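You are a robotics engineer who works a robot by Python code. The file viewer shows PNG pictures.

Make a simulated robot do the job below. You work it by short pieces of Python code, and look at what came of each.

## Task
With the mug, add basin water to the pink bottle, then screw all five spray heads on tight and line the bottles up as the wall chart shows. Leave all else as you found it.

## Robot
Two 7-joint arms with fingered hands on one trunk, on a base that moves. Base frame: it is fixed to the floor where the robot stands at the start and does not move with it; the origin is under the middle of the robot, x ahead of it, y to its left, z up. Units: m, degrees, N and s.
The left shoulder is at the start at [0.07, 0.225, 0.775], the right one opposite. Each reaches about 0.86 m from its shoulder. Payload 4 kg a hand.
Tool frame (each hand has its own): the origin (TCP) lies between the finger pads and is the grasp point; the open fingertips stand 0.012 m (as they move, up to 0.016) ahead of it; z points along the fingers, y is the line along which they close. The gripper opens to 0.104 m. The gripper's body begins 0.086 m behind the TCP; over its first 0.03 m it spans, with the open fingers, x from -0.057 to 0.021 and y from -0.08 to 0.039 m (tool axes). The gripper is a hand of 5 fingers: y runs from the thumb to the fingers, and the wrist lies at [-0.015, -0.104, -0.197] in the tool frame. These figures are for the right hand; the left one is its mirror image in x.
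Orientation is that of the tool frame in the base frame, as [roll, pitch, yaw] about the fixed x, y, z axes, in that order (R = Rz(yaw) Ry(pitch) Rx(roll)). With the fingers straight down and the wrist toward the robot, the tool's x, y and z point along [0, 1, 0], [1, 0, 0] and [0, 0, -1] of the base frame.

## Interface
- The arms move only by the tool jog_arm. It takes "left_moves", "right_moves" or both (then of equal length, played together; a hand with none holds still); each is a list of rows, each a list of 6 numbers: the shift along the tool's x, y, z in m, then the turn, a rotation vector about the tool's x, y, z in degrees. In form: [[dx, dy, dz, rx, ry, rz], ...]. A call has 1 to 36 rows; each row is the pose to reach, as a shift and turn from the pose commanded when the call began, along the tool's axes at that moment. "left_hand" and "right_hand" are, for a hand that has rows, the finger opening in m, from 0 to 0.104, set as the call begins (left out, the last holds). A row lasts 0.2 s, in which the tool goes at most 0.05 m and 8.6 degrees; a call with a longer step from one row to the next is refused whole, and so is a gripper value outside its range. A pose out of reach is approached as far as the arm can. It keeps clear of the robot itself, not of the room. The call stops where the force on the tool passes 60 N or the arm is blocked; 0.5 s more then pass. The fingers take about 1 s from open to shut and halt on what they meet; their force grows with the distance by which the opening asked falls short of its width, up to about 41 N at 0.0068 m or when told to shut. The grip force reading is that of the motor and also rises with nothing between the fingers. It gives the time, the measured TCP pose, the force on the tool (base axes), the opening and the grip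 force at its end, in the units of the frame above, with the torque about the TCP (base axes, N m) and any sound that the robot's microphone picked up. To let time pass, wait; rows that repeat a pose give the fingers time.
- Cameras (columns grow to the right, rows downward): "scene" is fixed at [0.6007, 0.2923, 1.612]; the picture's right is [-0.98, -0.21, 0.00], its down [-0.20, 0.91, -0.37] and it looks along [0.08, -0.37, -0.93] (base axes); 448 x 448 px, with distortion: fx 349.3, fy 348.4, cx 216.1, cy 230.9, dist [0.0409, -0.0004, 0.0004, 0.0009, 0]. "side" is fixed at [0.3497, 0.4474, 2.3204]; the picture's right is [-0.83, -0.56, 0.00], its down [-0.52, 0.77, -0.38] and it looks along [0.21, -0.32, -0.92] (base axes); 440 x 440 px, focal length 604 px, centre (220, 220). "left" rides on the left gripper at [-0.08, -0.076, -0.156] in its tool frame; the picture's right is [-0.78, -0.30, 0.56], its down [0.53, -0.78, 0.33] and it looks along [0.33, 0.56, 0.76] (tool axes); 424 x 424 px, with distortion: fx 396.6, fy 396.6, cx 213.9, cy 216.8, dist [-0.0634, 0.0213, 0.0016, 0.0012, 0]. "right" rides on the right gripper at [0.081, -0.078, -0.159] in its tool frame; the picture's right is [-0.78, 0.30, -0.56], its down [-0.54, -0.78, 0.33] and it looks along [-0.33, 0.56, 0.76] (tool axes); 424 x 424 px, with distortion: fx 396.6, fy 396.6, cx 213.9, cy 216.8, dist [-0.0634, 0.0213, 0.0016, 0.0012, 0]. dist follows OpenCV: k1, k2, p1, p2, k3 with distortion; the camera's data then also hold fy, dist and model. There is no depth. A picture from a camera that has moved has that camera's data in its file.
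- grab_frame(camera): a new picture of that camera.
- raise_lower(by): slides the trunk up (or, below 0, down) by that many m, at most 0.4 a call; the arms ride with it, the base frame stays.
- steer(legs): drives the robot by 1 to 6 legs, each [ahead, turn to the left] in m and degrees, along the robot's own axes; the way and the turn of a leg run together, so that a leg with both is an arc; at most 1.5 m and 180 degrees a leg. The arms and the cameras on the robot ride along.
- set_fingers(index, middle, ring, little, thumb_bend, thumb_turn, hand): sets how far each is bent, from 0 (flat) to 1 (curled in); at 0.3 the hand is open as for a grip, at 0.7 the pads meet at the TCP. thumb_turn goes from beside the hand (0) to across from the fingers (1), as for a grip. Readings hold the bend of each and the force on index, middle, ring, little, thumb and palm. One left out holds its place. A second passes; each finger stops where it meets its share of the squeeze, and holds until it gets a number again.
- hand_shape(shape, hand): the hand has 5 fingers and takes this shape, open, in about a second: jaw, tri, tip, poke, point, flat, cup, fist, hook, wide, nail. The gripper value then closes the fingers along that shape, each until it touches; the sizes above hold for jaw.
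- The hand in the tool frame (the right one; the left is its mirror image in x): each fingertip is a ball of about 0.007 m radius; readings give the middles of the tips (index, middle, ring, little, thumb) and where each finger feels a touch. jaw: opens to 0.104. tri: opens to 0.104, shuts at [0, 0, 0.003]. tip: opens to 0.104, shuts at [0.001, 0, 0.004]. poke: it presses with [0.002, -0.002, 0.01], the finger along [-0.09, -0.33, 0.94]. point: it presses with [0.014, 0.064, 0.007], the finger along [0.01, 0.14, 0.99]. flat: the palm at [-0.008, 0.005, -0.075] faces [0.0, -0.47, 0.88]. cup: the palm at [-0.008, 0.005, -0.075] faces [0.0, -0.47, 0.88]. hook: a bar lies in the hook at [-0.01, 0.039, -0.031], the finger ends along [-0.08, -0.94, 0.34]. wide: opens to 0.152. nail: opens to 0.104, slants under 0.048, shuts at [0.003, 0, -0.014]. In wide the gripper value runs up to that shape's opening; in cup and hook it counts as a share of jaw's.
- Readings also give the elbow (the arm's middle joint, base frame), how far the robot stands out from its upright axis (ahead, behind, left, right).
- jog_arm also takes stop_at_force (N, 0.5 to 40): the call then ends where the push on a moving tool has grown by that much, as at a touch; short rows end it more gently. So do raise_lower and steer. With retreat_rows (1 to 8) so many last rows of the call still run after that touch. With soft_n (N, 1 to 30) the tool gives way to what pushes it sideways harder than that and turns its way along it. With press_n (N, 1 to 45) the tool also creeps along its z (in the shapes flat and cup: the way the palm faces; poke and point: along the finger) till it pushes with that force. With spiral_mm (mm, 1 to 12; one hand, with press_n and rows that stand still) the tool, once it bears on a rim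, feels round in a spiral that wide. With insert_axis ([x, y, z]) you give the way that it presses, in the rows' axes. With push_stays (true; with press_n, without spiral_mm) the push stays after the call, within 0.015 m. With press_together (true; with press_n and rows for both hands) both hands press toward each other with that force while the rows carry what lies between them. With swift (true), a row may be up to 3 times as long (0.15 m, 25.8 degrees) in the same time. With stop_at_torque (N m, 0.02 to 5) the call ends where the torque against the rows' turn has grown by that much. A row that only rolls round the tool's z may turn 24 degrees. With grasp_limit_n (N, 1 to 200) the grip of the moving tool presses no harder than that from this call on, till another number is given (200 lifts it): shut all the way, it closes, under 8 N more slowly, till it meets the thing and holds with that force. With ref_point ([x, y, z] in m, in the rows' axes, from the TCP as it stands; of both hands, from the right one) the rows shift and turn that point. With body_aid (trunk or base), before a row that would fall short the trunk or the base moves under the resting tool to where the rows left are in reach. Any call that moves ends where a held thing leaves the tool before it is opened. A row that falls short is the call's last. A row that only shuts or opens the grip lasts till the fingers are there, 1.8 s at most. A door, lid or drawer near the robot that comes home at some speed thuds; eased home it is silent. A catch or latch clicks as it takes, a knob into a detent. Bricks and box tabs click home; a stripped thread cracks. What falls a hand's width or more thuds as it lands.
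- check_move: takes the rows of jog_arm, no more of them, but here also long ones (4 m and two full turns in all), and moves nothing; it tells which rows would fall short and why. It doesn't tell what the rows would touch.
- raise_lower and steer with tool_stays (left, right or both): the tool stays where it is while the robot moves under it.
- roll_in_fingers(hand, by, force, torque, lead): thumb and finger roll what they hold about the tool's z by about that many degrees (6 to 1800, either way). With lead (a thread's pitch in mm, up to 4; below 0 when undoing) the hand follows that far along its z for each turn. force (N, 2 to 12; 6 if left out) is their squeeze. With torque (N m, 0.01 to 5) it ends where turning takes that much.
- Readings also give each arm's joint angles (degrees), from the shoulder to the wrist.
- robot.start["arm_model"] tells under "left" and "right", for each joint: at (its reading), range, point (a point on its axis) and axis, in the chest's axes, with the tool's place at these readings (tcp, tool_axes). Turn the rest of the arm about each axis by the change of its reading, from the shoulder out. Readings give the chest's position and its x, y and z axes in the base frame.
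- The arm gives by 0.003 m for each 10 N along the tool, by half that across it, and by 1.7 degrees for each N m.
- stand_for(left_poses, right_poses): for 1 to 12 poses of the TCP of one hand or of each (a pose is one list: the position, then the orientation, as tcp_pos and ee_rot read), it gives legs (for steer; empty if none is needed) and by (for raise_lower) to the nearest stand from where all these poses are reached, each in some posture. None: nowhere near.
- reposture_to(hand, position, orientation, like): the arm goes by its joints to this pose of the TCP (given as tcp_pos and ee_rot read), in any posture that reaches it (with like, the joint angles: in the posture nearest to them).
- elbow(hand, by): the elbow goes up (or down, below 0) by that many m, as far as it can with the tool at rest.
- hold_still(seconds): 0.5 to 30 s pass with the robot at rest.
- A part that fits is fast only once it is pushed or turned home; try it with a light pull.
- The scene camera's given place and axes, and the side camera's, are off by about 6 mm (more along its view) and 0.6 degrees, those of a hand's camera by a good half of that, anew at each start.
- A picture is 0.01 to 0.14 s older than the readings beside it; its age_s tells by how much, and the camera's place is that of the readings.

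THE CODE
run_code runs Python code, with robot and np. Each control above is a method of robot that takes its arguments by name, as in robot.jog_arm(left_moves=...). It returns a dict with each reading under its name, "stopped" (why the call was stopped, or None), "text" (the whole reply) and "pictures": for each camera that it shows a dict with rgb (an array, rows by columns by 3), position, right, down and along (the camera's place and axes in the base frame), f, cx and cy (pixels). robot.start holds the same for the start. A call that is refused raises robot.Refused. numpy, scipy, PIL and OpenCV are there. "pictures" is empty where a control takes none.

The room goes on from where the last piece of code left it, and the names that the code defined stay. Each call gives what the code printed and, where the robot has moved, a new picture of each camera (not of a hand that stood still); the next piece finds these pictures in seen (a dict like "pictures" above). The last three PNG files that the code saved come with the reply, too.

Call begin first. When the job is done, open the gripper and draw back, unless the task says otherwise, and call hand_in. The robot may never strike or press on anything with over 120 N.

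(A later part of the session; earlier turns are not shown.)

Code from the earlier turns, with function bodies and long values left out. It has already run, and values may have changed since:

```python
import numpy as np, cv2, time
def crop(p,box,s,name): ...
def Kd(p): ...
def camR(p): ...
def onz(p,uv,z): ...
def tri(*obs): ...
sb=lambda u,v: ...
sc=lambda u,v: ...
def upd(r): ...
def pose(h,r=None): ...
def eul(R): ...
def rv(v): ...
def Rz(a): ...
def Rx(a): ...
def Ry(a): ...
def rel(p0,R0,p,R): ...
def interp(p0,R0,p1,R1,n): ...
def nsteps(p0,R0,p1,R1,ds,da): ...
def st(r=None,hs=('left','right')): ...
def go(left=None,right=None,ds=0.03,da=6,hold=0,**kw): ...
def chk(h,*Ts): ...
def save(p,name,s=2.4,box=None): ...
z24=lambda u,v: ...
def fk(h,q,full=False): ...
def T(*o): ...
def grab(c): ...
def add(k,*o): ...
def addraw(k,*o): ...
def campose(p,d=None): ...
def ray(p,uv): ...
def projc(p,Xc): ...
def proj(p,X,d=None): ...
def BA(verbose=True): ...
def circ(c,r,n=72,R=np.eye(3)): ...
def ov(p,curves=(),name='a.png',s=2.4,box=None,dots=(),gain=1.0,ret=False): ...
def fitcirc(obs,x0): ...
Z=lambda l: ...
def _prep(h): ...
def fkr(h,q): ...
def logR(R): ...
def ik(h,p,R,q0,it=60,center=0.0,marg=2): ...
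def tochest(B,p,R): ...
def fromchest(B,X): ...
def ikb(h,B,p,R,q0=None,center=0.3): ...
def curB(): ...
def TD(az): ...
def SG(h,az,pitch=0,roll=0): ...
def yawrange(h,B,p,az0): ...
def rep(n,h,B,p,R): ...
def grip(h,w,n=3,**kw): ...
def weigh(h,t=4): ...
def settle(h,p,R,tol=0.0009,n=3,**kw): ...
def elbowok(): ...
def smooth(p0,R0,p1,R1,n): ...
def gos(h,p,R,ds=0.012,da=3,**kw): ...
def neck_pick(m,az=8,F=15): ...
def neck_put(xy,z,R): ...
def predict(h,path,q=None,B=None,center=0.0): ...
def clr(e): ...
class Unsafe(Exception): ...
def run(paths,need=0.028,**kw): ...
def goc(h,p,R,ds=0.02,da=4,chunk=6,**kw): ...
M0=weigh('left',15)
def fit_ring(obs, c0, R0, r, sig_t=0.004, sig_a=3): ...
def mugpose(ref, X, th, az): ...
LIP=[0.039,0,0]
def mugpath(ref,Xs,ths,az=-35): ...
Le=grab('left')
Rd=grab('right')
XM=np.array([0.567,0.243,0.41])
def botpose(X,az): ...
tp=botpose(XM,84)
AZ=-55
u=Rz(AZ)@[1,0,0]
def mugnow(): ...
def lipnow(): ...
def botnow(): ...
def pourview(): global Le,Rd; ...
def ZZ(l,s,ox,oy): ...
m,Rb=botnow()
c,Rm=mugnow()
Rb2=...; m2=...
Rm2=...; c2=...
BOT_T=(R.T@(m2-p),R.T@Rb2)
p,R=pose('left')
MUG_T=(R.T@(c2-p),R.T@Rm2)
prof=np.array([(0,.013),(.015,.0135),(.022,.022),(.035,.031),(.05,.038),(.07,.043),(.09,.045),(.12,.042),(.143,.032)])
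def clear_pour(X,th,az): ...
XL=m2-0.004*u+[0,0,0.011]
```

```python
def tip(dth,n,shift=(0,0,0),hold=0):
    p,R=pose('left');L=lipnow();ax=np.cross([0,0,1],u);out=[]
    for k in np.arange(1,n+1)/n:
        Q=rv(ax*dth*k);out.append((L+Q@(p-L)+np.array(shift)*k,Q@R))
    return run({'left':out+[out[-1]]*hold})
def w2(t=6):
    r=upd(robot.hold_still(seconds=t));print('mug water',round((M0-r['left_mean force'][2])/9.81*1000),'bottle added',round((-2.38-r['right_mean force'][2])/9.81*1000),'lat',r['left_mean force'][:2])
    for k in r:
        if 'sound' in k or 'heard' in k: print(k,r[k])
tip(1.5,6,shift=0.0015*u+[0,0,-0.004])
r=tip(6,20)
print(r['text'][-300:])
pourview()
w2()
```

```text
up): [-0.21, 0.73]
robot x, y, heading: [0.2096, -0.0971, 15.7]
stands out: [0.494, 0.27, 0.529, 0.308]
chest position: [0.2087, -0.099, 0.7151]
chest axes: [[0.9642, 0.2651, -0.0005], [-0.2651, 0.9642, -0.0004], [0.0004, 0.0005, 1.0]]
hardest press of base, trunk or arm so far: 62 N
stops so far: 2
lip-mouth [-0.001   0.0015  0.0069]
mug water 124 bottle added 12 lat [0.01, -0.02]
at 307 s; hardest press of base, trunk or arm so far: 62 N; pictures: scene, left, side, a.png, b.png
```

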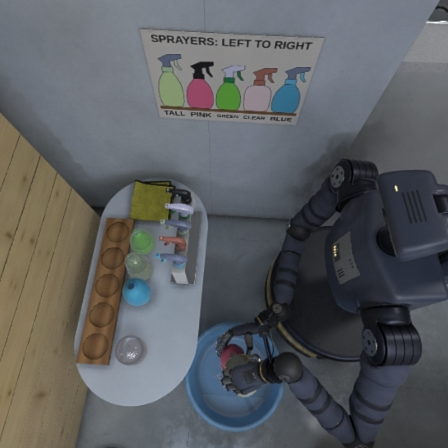

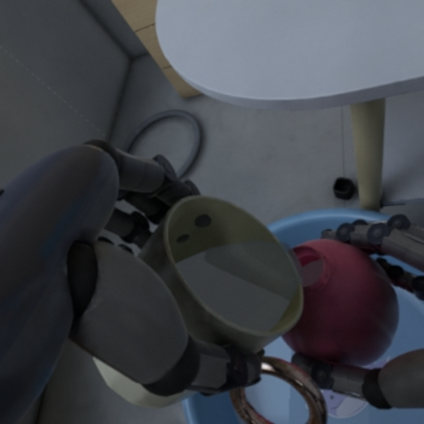

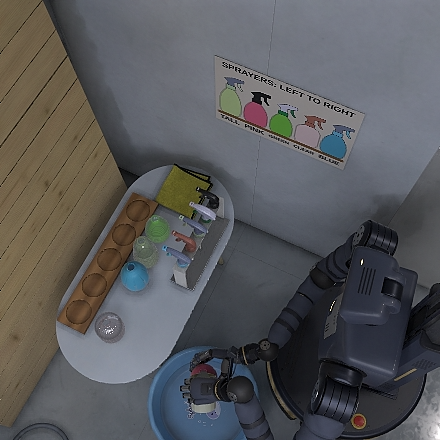

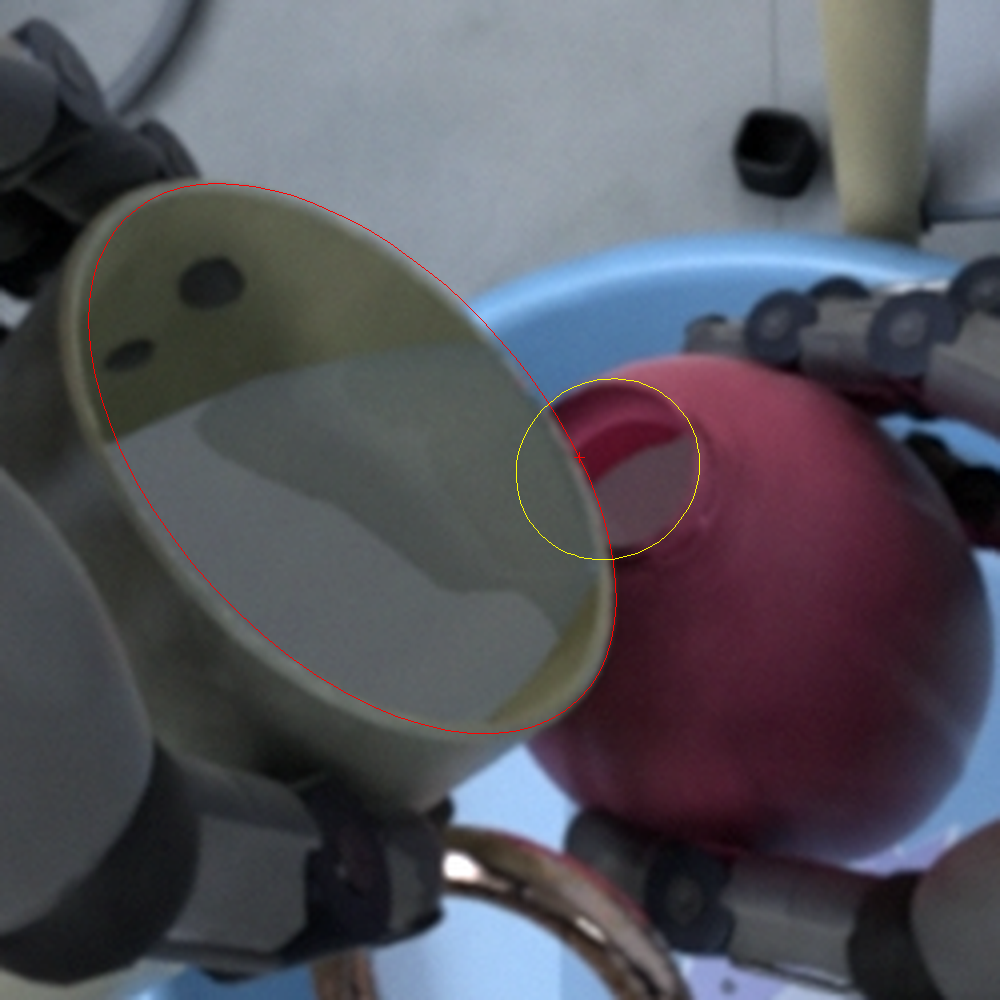

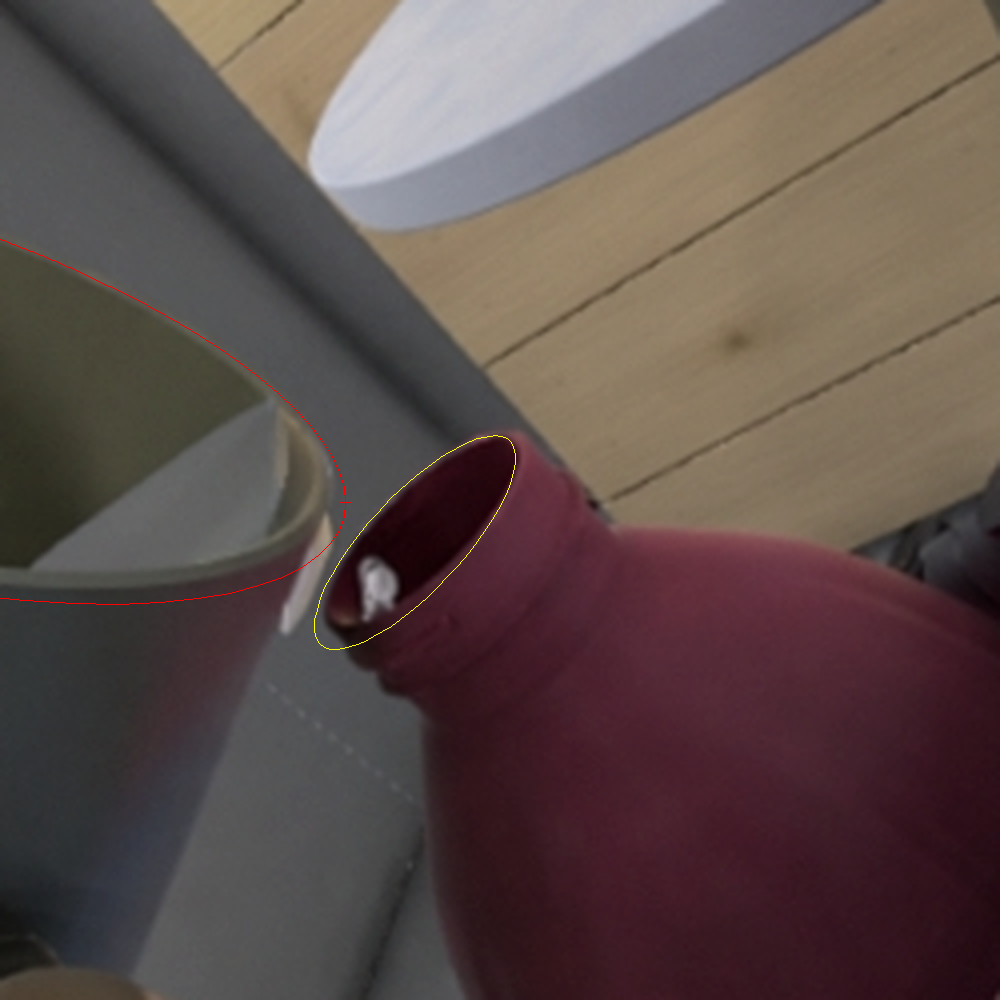

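```python
tip(-1.0,4,shift=0.003*u+[0,0,0.0005])
r=tip(11,22,shift=[0,0,-0.001])
pourview()
w2()
st(hs=['left'])
```

```text
lip-mouth [ 0.0001 -0.0019  0.0065]
mug water 61 bottle added 57 lat [-0.02, -0.02]
left p [0.5468 0.2647 0.4521] rot [179.7, -2.9, 124.6] F [-0.4, 0.0, -1.7] M [-0.02, 0.01, -0.03] w 0.0648 ff [16.3, 8.9, 3.0, 0.0, 28.0, 0.0] q [17.1, 41.2, -20.7, 139.5, 18.5, -111.4, 54.4] elb [0.25, 0.3657, 0.4776]
t 320.0 base [0.2096, -0.0971, 15.7] chest [0.2087, -0.0989, 0.7151]
at 320 s; hardest press of base, trunk or arm so far: 62 N; pictures: scene, left, side, a.png, b.png
```

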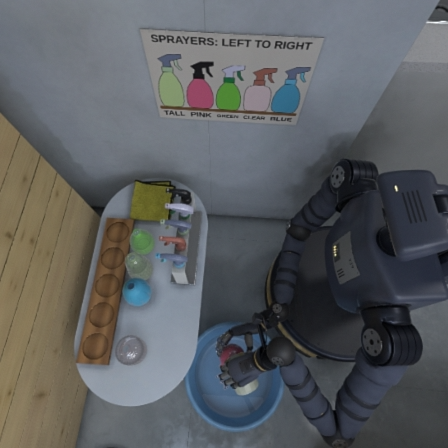

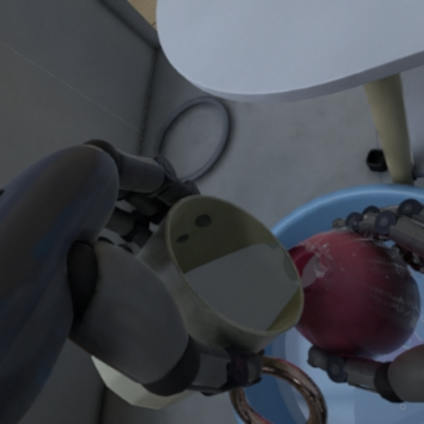

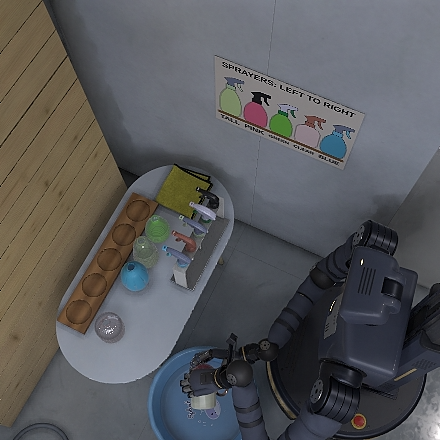

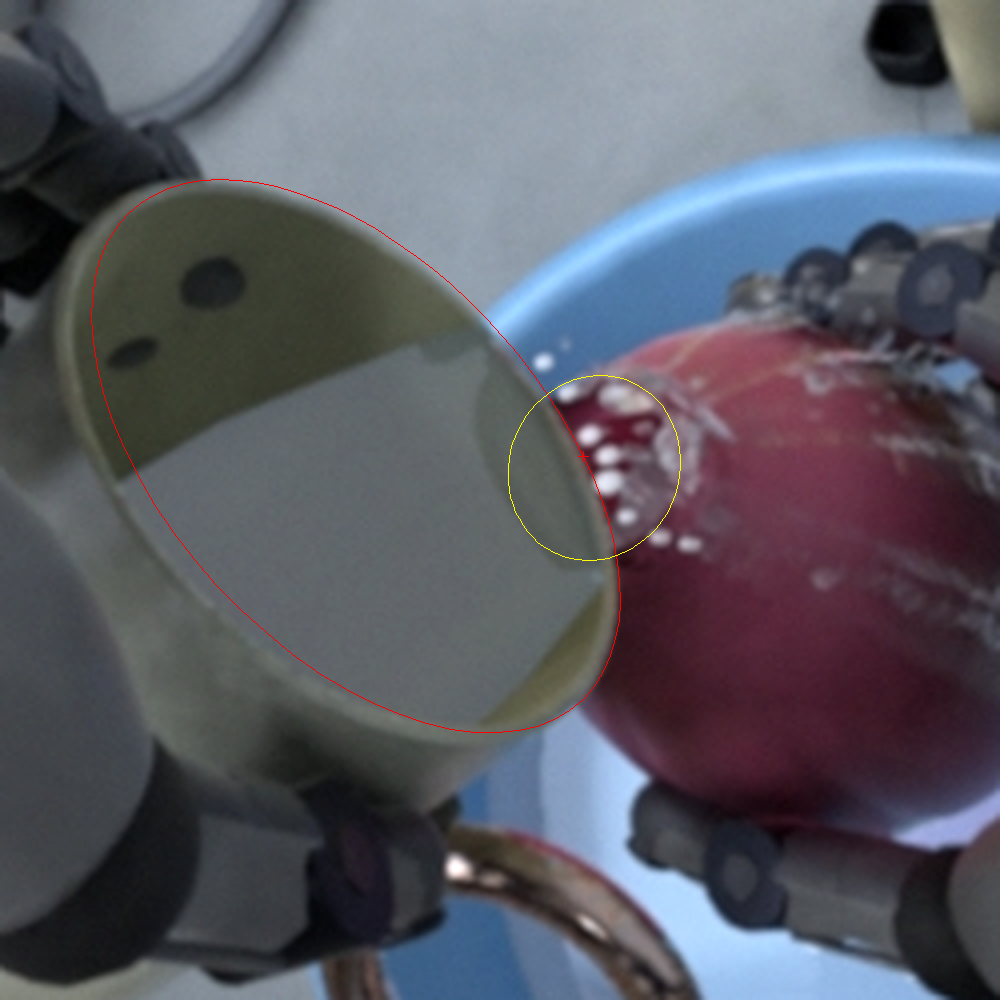

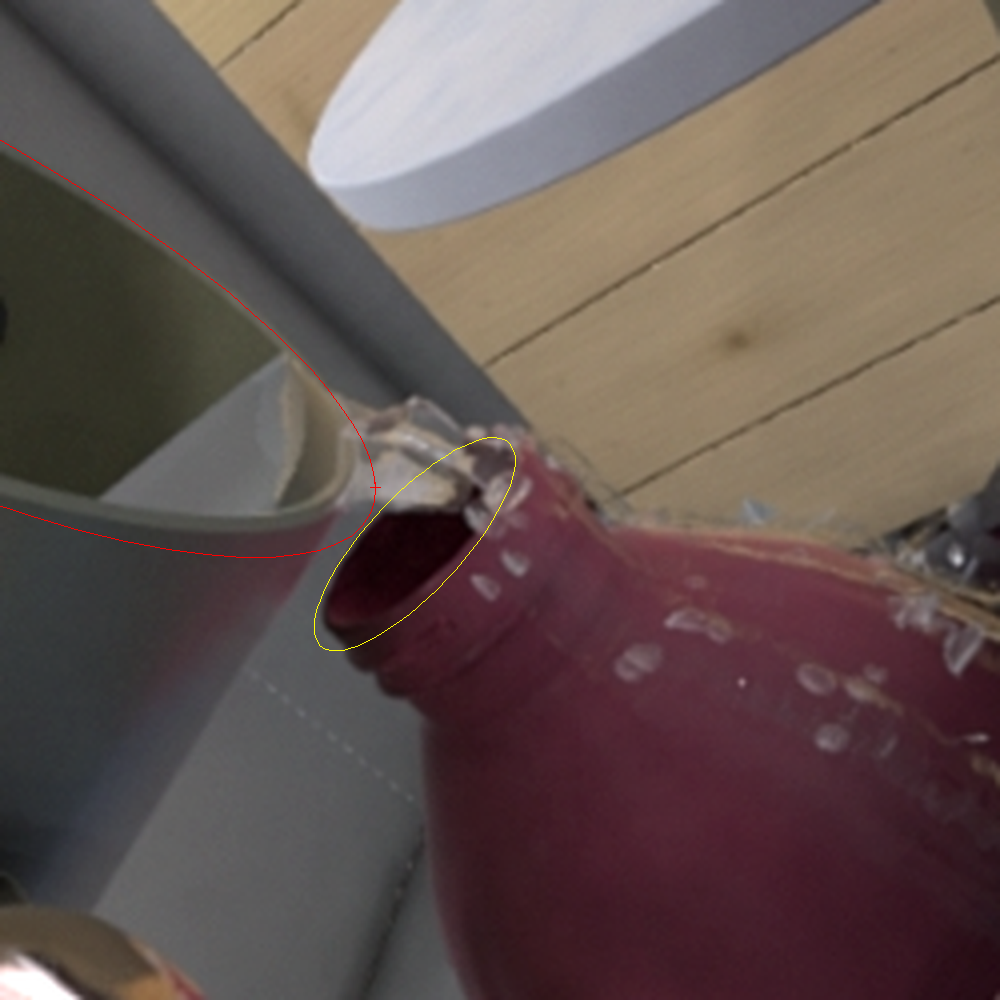

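```python
tip(-3,4,shift=-0.0045*u+[0,0,-0.0015])
pourview()
sc_=grab('scene');save(sc_,'c.png',6,(160,290,320,448))
p,R=pose('left');L=lipnow();ax=np.cross([0,0,1],u)
pth=[(L+rv(ax*a)@(p-L),rv(ax*a)@R) for a in range(2,24,2)]
chk('left',*pth)
for x in predict('left',pth)[::2]: print(x[0],x[1],np.degrees(x[2]).round())
print((proj(Le,[L,L+0.01*u,L+0.01*ax,L-[0,0,0.01]])-150+.5)*4)
```

```text
lip-mouth [-0.0016  0.0028  0.0087]
every row is in reach
left fingertips at the last pose, as now bent (base frame): [[0.588, 0.279, 0.454], [0.579, 0.292, 0.46], [0.57, 0.302, 0.47], [0.562, 0.308, 0.486], [0.515, 0.234, 0.456]]
True [0.2408 0.3671 0.4796] [  16.   42.  -19.  140.   19. -110.   54.]
True [0.2598 0.3659 0.4813] [  20.   41.  -24.  139.   17. -114.   53.]
True [0.2807 0.4011 0.5282] [  32.   48.  -39.  138.   23. -115.   64.]
True [0.3065 0.4221 0.576 ] [  47.   52.  -57.  137.   29. -115.   73.]
True [0.3331 0.4292 0.6165] [  61.   52.  -73.  135.   35. -115.   80.]
True [0.3586 0.4272 0.6504] [  73.   50.  -86.  133.   40. -115.   85.]
[[579.7696 439.6917]
 [643.1721 402.0015]
 [550.4537 379.6988]
 [608.0589 458.5635]]
at 326 s; hardest press of base, trunk or arm so far: 62 N; pictures: scene, left, side, a.png, b.png, c.png
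```

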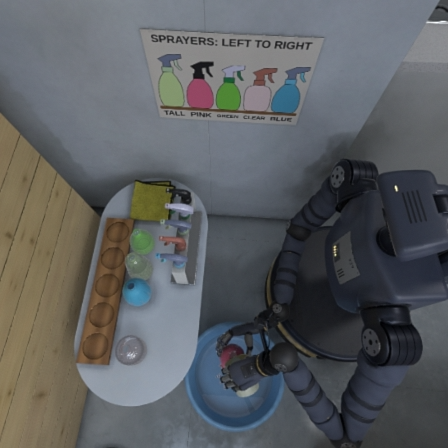

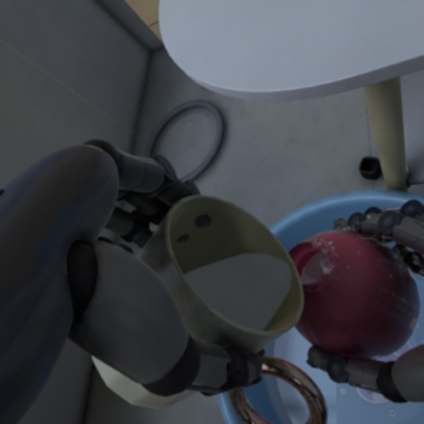

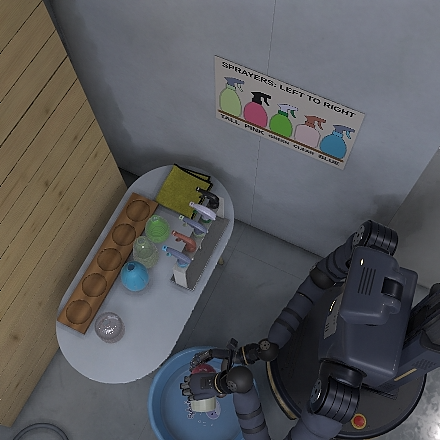

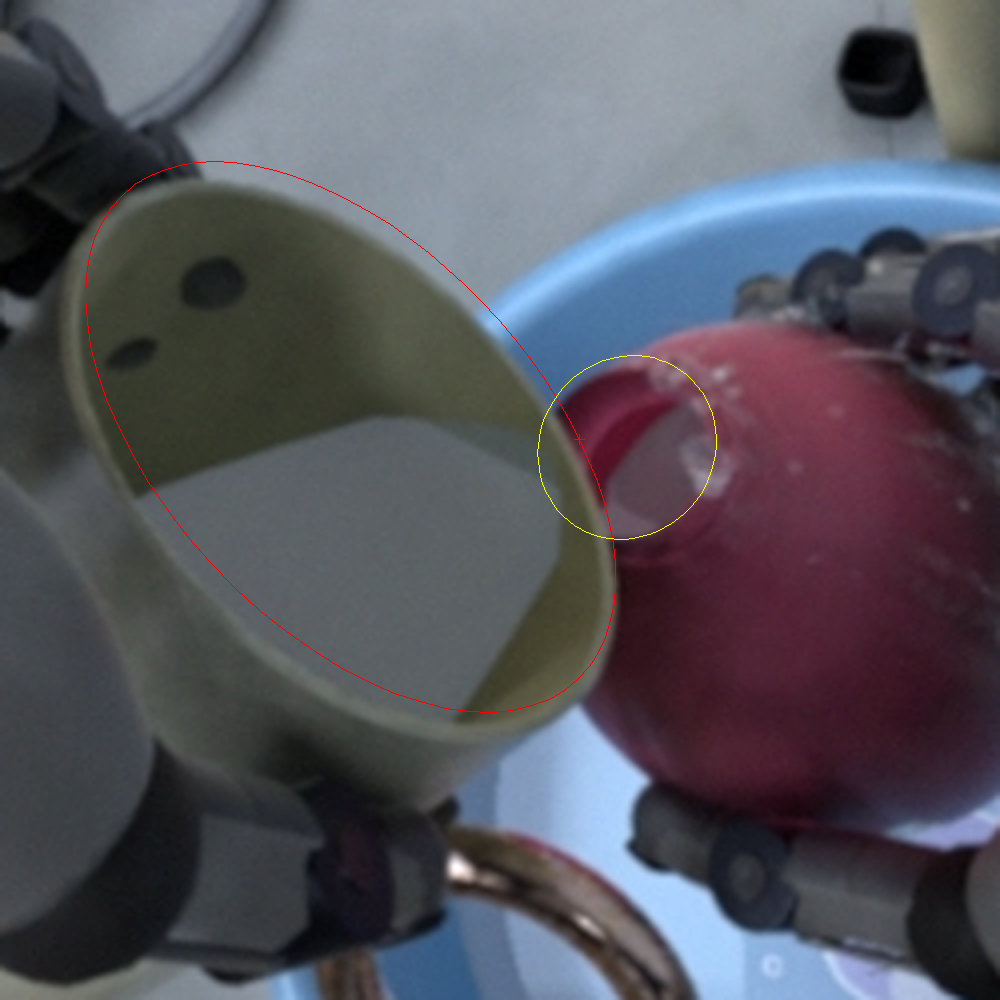

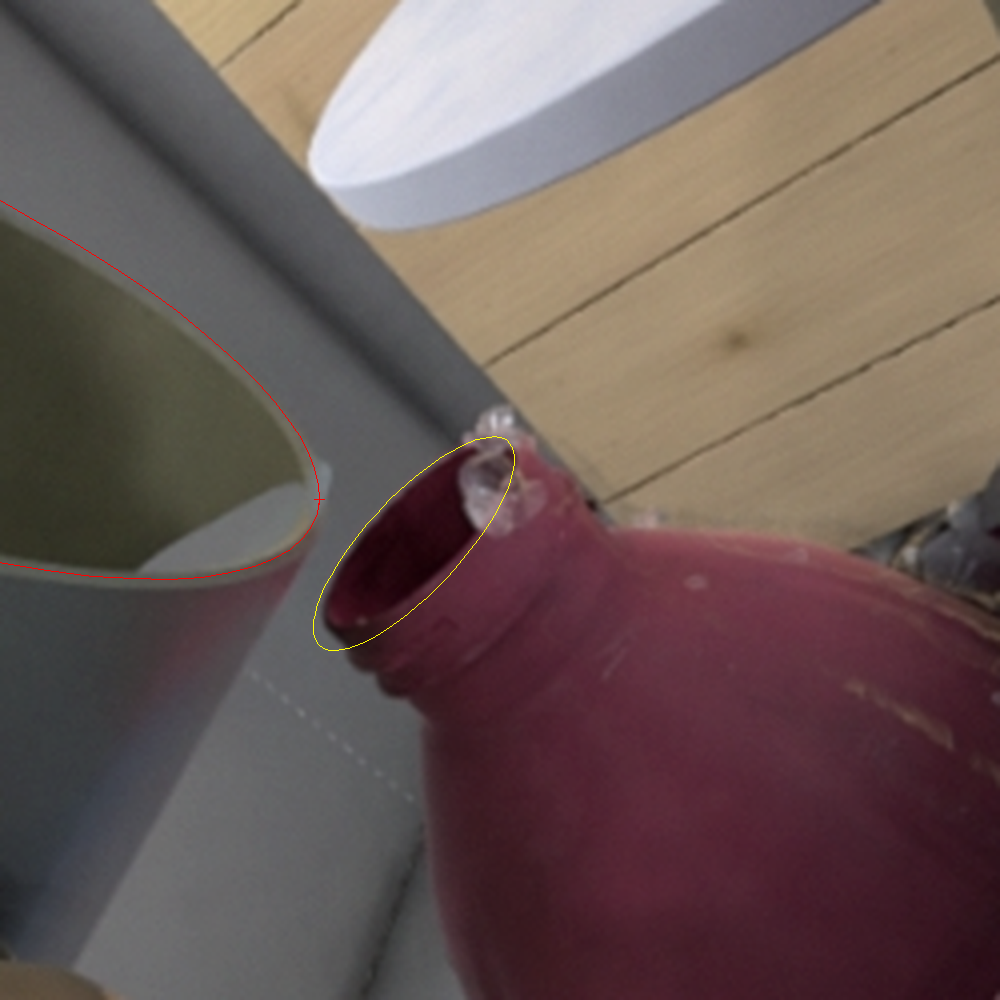

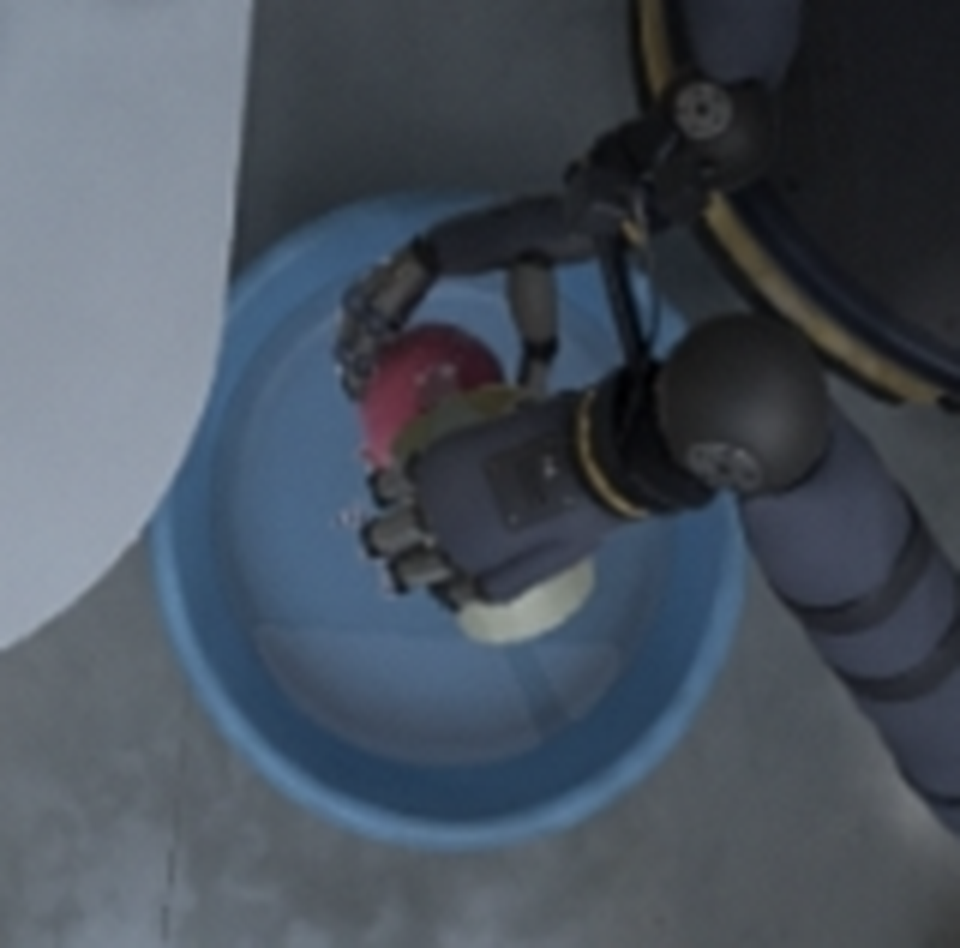

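```python
pr,Rr=pose('right');B0=curB()
for dz in (0.03,0.05,0.07):
    B=B0[:3]+[B0[3]+dz]
    o=predict('right',[(pr,Rr)],B=B);print(dz,'R',o[0][0],o[0][1],np.degrees(o[0][2]).round())
    o=predict('left',[(p,R)]+pth,B=B)
    for x in o[::4]+o[-2:-1]: print('   L',x[0],x[1],np.degrees(x[2]).round())
```

```text
0.03 R True [ 0.4131 -0.2445  0.4278] [ 14.  -2. -71.  79. -62. -40. 160.]
   L True [0.2109 0.3627 0.5041] [   9.   43.  -18.  138.   17. -102.   55.]
   L True [0.2483 0.359  0.5029] [  17.   40.  -27.  137.   11. -111.   53.]
   L True [0.3002 0.4075 0.5759] [  40.   49.  -55.  134.   21. -115.   69.]
   L True [0.3327 0.4205 0.6234] [  56.   50.  -73.  133.   28. -115.   79.]
0.05 R True [ 0.4095 -0.2406  0.4476] [ 14.  -3. -71.  74. -66. -38. 166.]
   L True [0.1992 0.3592 0.5213] [  6.  43. -19. 137.  14. -98.  56.]
   L True [0.2357 0.3545 0.5175] [  14.   40.  -28.  135.    9. -107.   53.]
   L True [0.2766 0.371  0.5404] [  25.   42.  -42.  133.    9. -115.   57.]
   L True [0.3183 0.4093 0.6094] [  46.   48.  -66.  131.   21. -115.   73.]
0.07 R True [ 0.4065 -0.2351  0.4679] [ 14.  -4. -71.  70. -72. -37. 172.]
   L True [0.1891 0.3552 0.5386] [  4.  42. -20. 135.  12. -94.  56.]
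   L True [0.2243 0.3496 0.5325] [  11.   39.  -28.  134.    6. -104.   53.]
   L True [0.2577 0.3416 0.5294] [  17.   36.  -35.  131.    1. -112.   50.]
   L True [0.263  0.3006 0.5022] [  14.   28.  -31.  129.  -10. -115.   39.]
at 326 s; hardest press of base, trunk or arm so far: 62 N; pictures: none, as the robot has not moved
```

```python
tip(-5,5,shift=-0.004*u+[0,0,0.015])
r=upd(robot.raise_lower(by=0.05,tool_stays='both')); 
r=upd(robot.elbow(hand='left',by=-0.06)); st()
tip(6,8,shift=0.003*u+[0,0,-0.012])
pourview()
p,R=pose('left');L=lipnow()
pth=[(L+rv(ax*a)@(p-L),rv(ax*a)@R) for a in range(2,22,2)]
for x in predict('left',pth)[::3]: print(x[0],x[1],np.degrees(x[2]).round())
print('tilt',np.degrees(np.arccos(mugnow()[1][2,2])))
```

```text
left p [0.5386 0.2763 0.4609] rot [179.5, 4.9, 124.6] F [-0.1, 0.1, -1.1] M [-0.03, -0.07, 0.02] w 0.0647 ff [16.2, 8.7, 3.1, 0.1, 27.8, 0.0] q [-1.7, 24.5, -0.5, 138.3, 11.1, -98.8, 35.7] elb [0.1893, 0.2716, 0.468]
right p [0.5648 0.2427 0.3399] rot [178.5, -72.7, 85.7] F [0.0, -0.3, -3.0] M [0.04, -0.01, 0.0] w 0.0743 ff [12.5, 7.7, 2.4, 2.2, 23.8, 0.0] q [14.5, -2.8, -72.4, 74.2, -65.9, -39.0, 166.0] elb [0.4127, -0.2426, 0.4496]
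t 330.7 base [0.2096, -0.0971, 15.7] chest [0.2088, -0.0993, 0.7669]
lip-mouth [-0.0033  0.0055  0.0087]
True [0.2102 0.2753 0.4671] [   2.   25.  -10.  136.    2. -103.   36.]
True [0.2315 0.2794 0.4695] [   7.   25.  -16.  135.   -3. -109.   35.]
True [0.2524 0.2816 0.4724] [  11.   24.  -22.  133.   -9. -114.   33.]
True [0.2672 0.2344 0.4556] [  11.   15.  -22.  131.  -22. -115.   21.]
tilt 72.45893926658364
at 333 s; hardest press of base, trunk or arm so far: 62 N; pictures: scene, left, side, a.png, b.png
```

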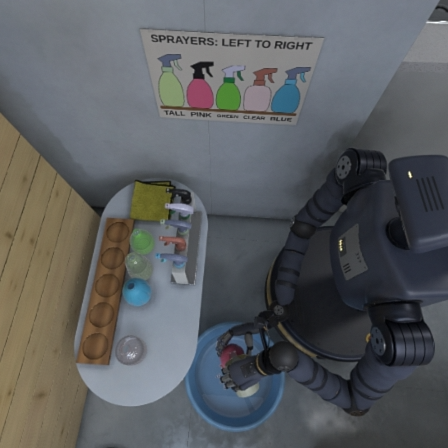

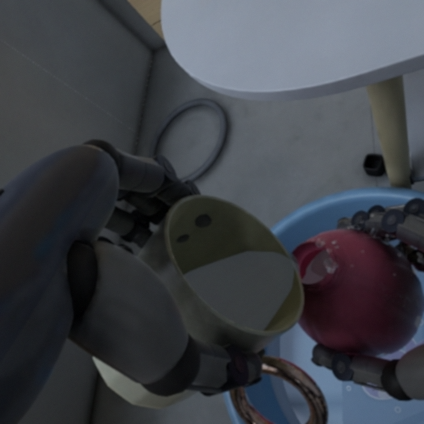

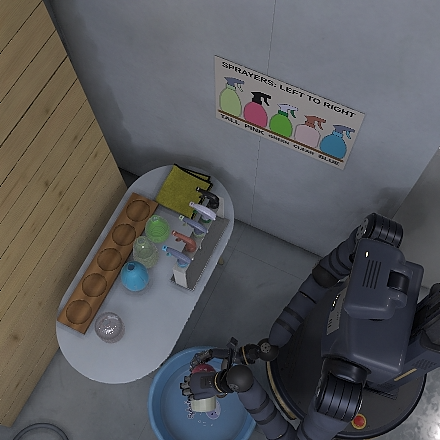

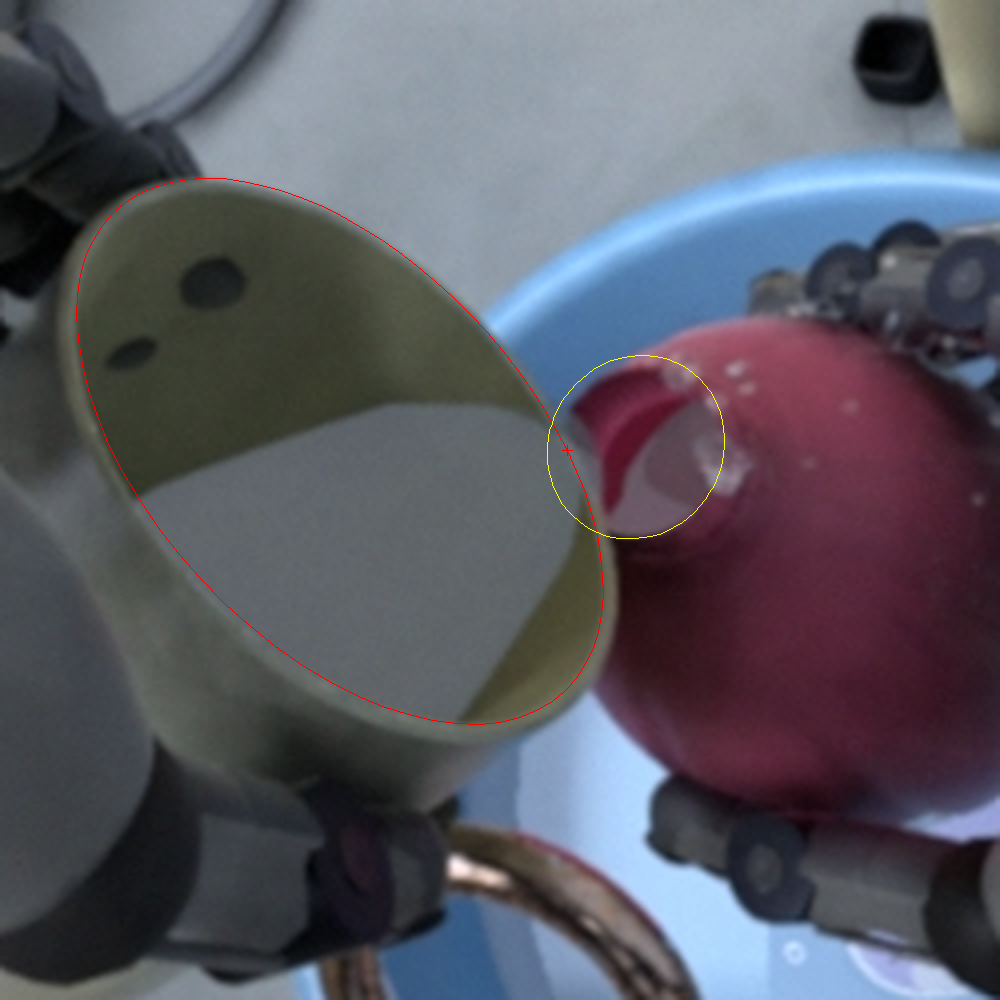

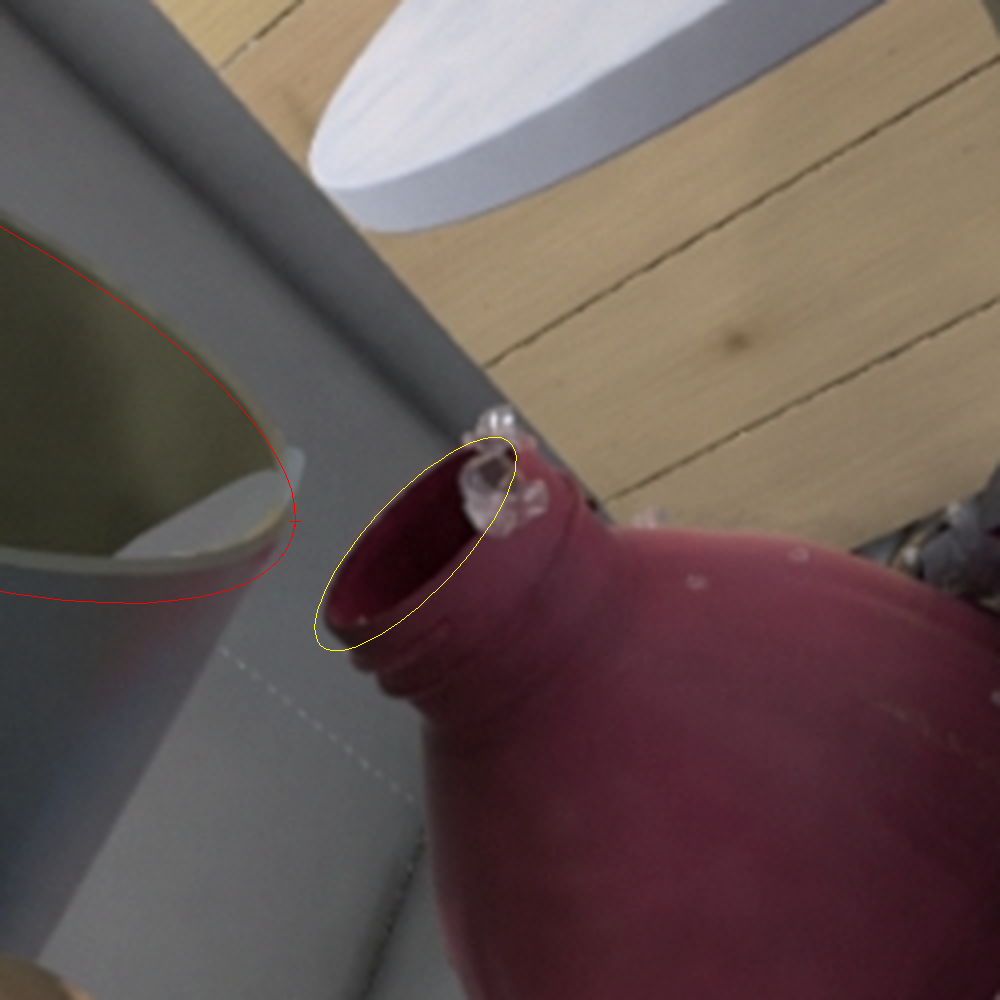

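```python
tip(0,4,shift=0.0008*u+[0,0,-0.006])
r=tip(12.5,32)
pourview()
r=tip(3,6)
r=tip(-8,4,shift=[0,0,0.004])
w2(10); st(hs=['left'])
```

```text
lip-mouth [-0.0023  0.0035  0.0032]
mug water 4 bottle added 117 lat [0.0, -0.04]
left p [0.5463 0.2661 0.4548] rot [179.4, -8.5, 124.6] F [-0.8, 0.7, -0.9] M [0.02, -0.04, 0.02] w 0.0647 ff [16.2, 8.6, 2.9, 0.0, 27.7, 0.1] q [5.9, 24.3, -15.4, 135.3, -3.8, -108.1, 34.6] elb [0.23, 0.2761, 0.4687]
t 354.7 base [0.2096, -0.0971, 15.7] chest [0.2088, -0.0993, 0.7669]
at 355 s; hardest press of base, trunk or arm so far: 62 N; pictures: scene, left, side, a.png, b.png
```

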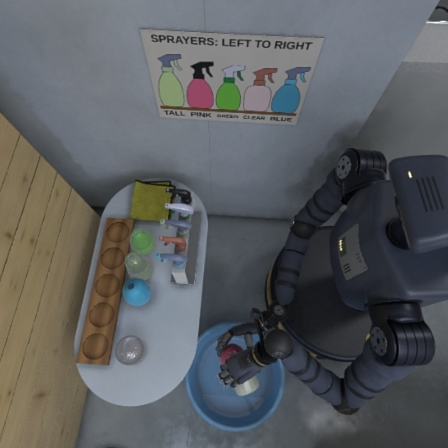

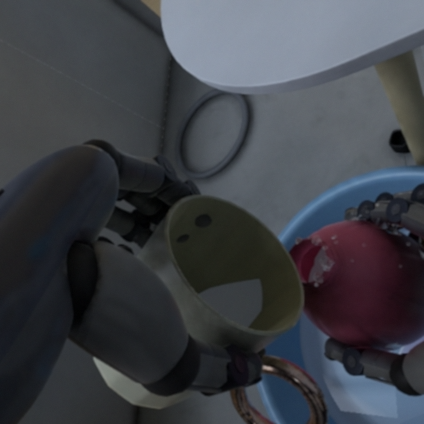

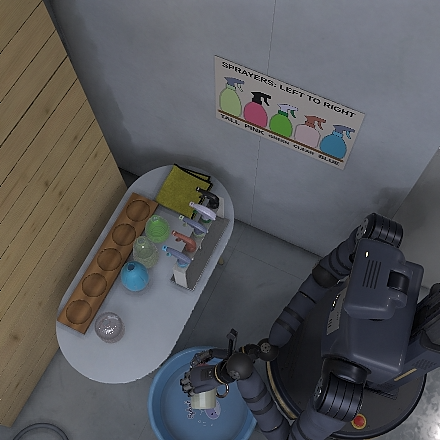

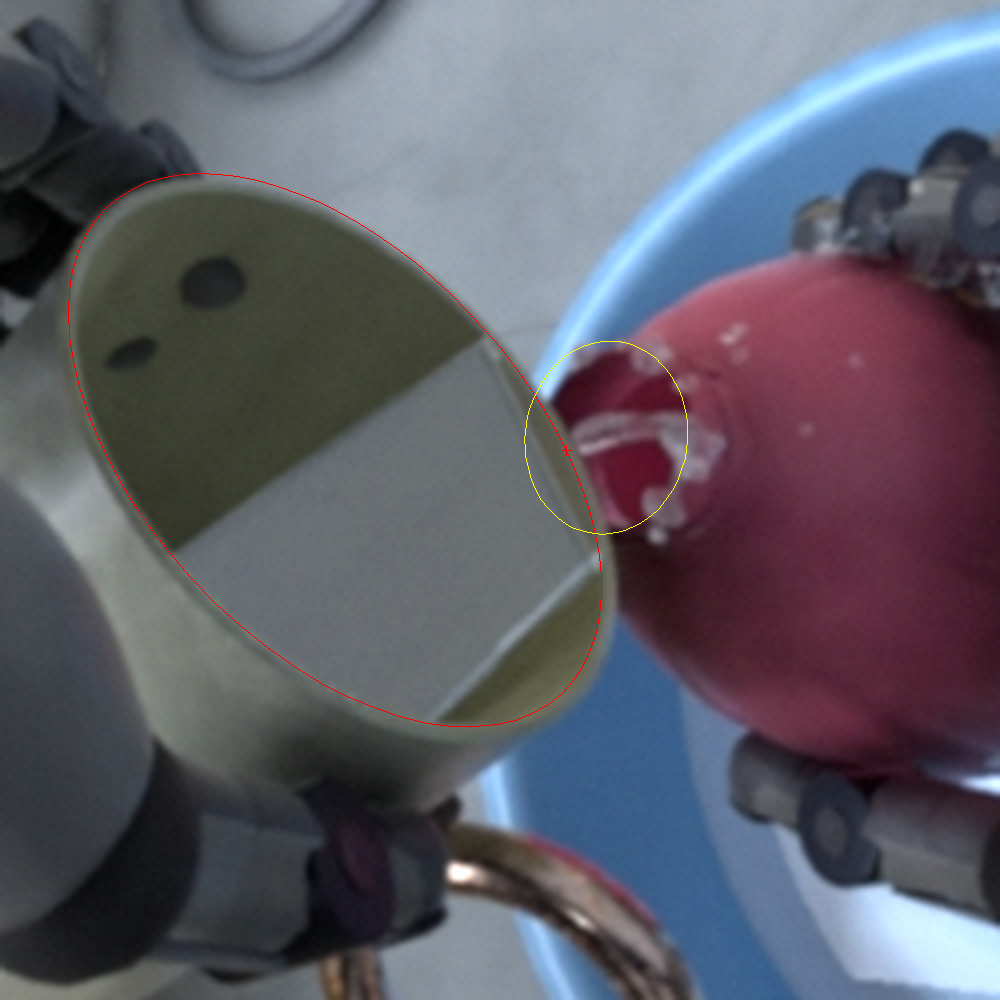

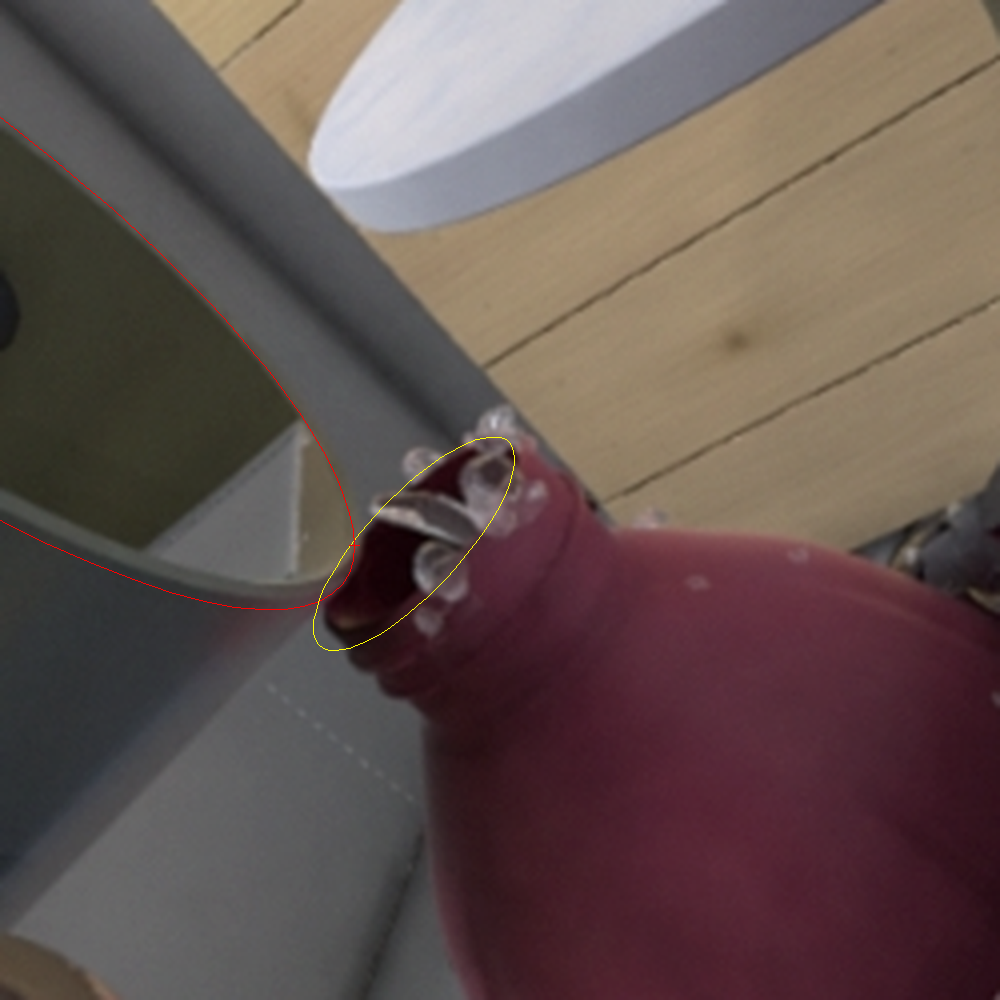

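```python
tip(-10,8,shift=-0.01*u+[0,0,0.02])
gos('left',*mugpose(LIP,[0.535,0.36,0.42],70,-40),ds=0.012); st(hs=['left'])
r=upd(robot.hold_still(seconds=2))
pr,Rr=pose('right')
t1=botpose([0.615,0.17,0.53],72); t2=botpose([0.66,0.15,0.585],62); t3=botpose([0.753,0.183,0.57],53)
pth=interp(pr,Rr,*t1,10)+interp(*t1,*t2,6)+interp(*t2,*t3,8)
for x in predict('right',pth)[::3]: print(x[0],x[1],round(clr(x[1]),3),np.degrees(x[2]).round())
chk('right',t1,t2,t3)
```

```text
left p [0.5076 0.3821 0.4511] rot [179.2, 1.4, 139.6] F [0.3, 0.0, -0.5] M [-0.05, -0.02, -0.01] w 0.0647 ff [16.3, 8.6, 3.0, 0.0, 27.6, 0.0] q [-5.4, 27.4, 13.2, 132.1, 10.4, -97.1, 36.2] elb [0.1675, 0.2852, 0.4719]
t 359.9 base [0.2096, -0.0971, 15.7] chest [0.2088, -0.0993, 0.7641]
True [ 0.4128 -0.248   0.4461] 0.153 [ 14.  -1. -71.  78. -63. -41. 162.]
True [ 0.4137 -0.2638  0.4443] 0.137 [ 13.   1. -69.  88. -56. -46. 154.]
True [ 0.416  -0.2743  0.4439] 0.126 [ 13.   3. -67.  96. -51. -52. 147.]
True [ 0.4191 -0.2798  0.4444] 0.12 [ 13.   4. -65. 103. -47. -58. 142.]
True [ 0.4231 -0.2683  0.4463] 0.131 [ 14.   2. -63. 106. -46. -63. 139.]
True [ 0.4286 -0.2537  0.4495] 0.144 [ 16.   0. -60. 107. -46. -68. 136.]
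True [ 0.4403 -0.232   0.457 ] 0.164 [ 19.  -3. -58. 100. -47. -67. 138.]
True [ 0.4528 -0.2091  0.4673] 0.184 [ 23.  -6. -55.  91. -48. -66. 142.]
every row is in reach
right fingertips at the last pose, as now bent (base frame): [[0.79, 0.165, 0.501], [0.791, 0.158, 0.485], [0.786, 0.15, 0.47], [0.77, 0.142, 0.459], [0.719, 0.216, 0.499]]
at 362 s; hardest press of base, trunk or arm so far: 62 N; pictures: scene, left, side
```

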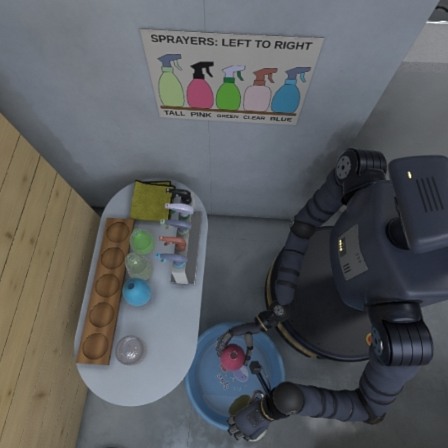

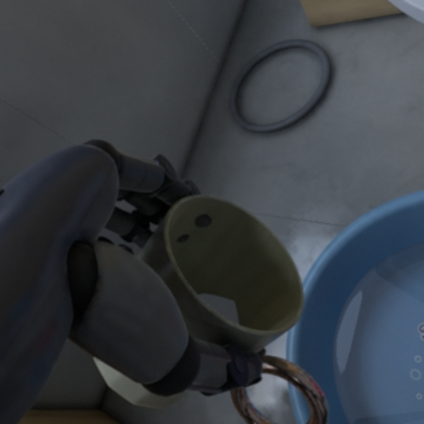

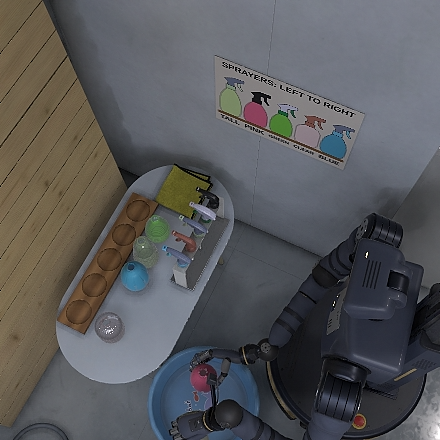

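```python
gos('right',*botpose([0.585,0.19,0.50],76),ds=0.014)
gos('right',*botpose([0.61,0.17,0.59],66),ds=0.014)
gos('right',*botpose([0.753,0.183,0.572],51),ds=0.014); st(hs=['right'])
W1=weigh('right',6)
r=go(right=botpose([0.753,0.183,0.548],51),ds=0.0015,stop_at_force=3.5); st(hs=['right'])
weigh('right',1);print(botnow()[0])
Rd=grab('right');m,Rb=botnow();ov(Rd,[circ(m,0.013,R=Rb)],gain=1.2)
```

```text
right p [0.7522 0.1877 0.4999] rot [-176.1, -72.5, 47.0] F [0.2, 0.3, -3.4] M [0.03, 0.01, -0.02] w 0.0745 ff [12.5, 7.5, 2.3, 2.3, 23.6, 0.0] q [42.8, -2.3, -75.7, 83.3, -33.1, -81.2, 161.3] elb [0.5495, -0.2046, 0.5308]
t 371.3 base [0.2096, -0.0971, 15.7] chest [0.2095, -0.1003, 0.766]
right mean F [-0.05, -0.02, -3.47] M [0.02, -0.01, -0.01] ff [12.4, 7.5, 2.3, 2.2, 23.6, 0.1]
STOPPED: stopped in row 15 (right hand): the force on the tool changed by as much as was asked; the commanded pose now lies on the row's line, as far along as the tool got
right p [0.7527 0.1863 0.4827] rot [-176.5, -72.4, 47.4] F [-0.1, 0.6, -0.9] M [-0.05, -0.08, 0.0] w 0.0734 ff [13.0, 7.8, 2.7, 4.2, 26.4, 0.1] q [43.2, -1.9, -77.8, 81.3, -32.9, -80.3, 164.2] elb [0.5453, -0.2086, 0.5297]
t 380.8 base [0.2096, -0.0971, 15.7] chest [0.2092, -0.099, 0.7646]
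right mean F [0.1, -0.34, -1.08] M [-0.01, -0.03, 0.02] ff [12.9, 7.6, 3.4, 3.9, 26.7, 0.0]
[0.7522 0.1826 0.5554]
at 382 s; hardest press of base, trunk or arm so far: 62 N; pictures: scene, right, side, a.png
```

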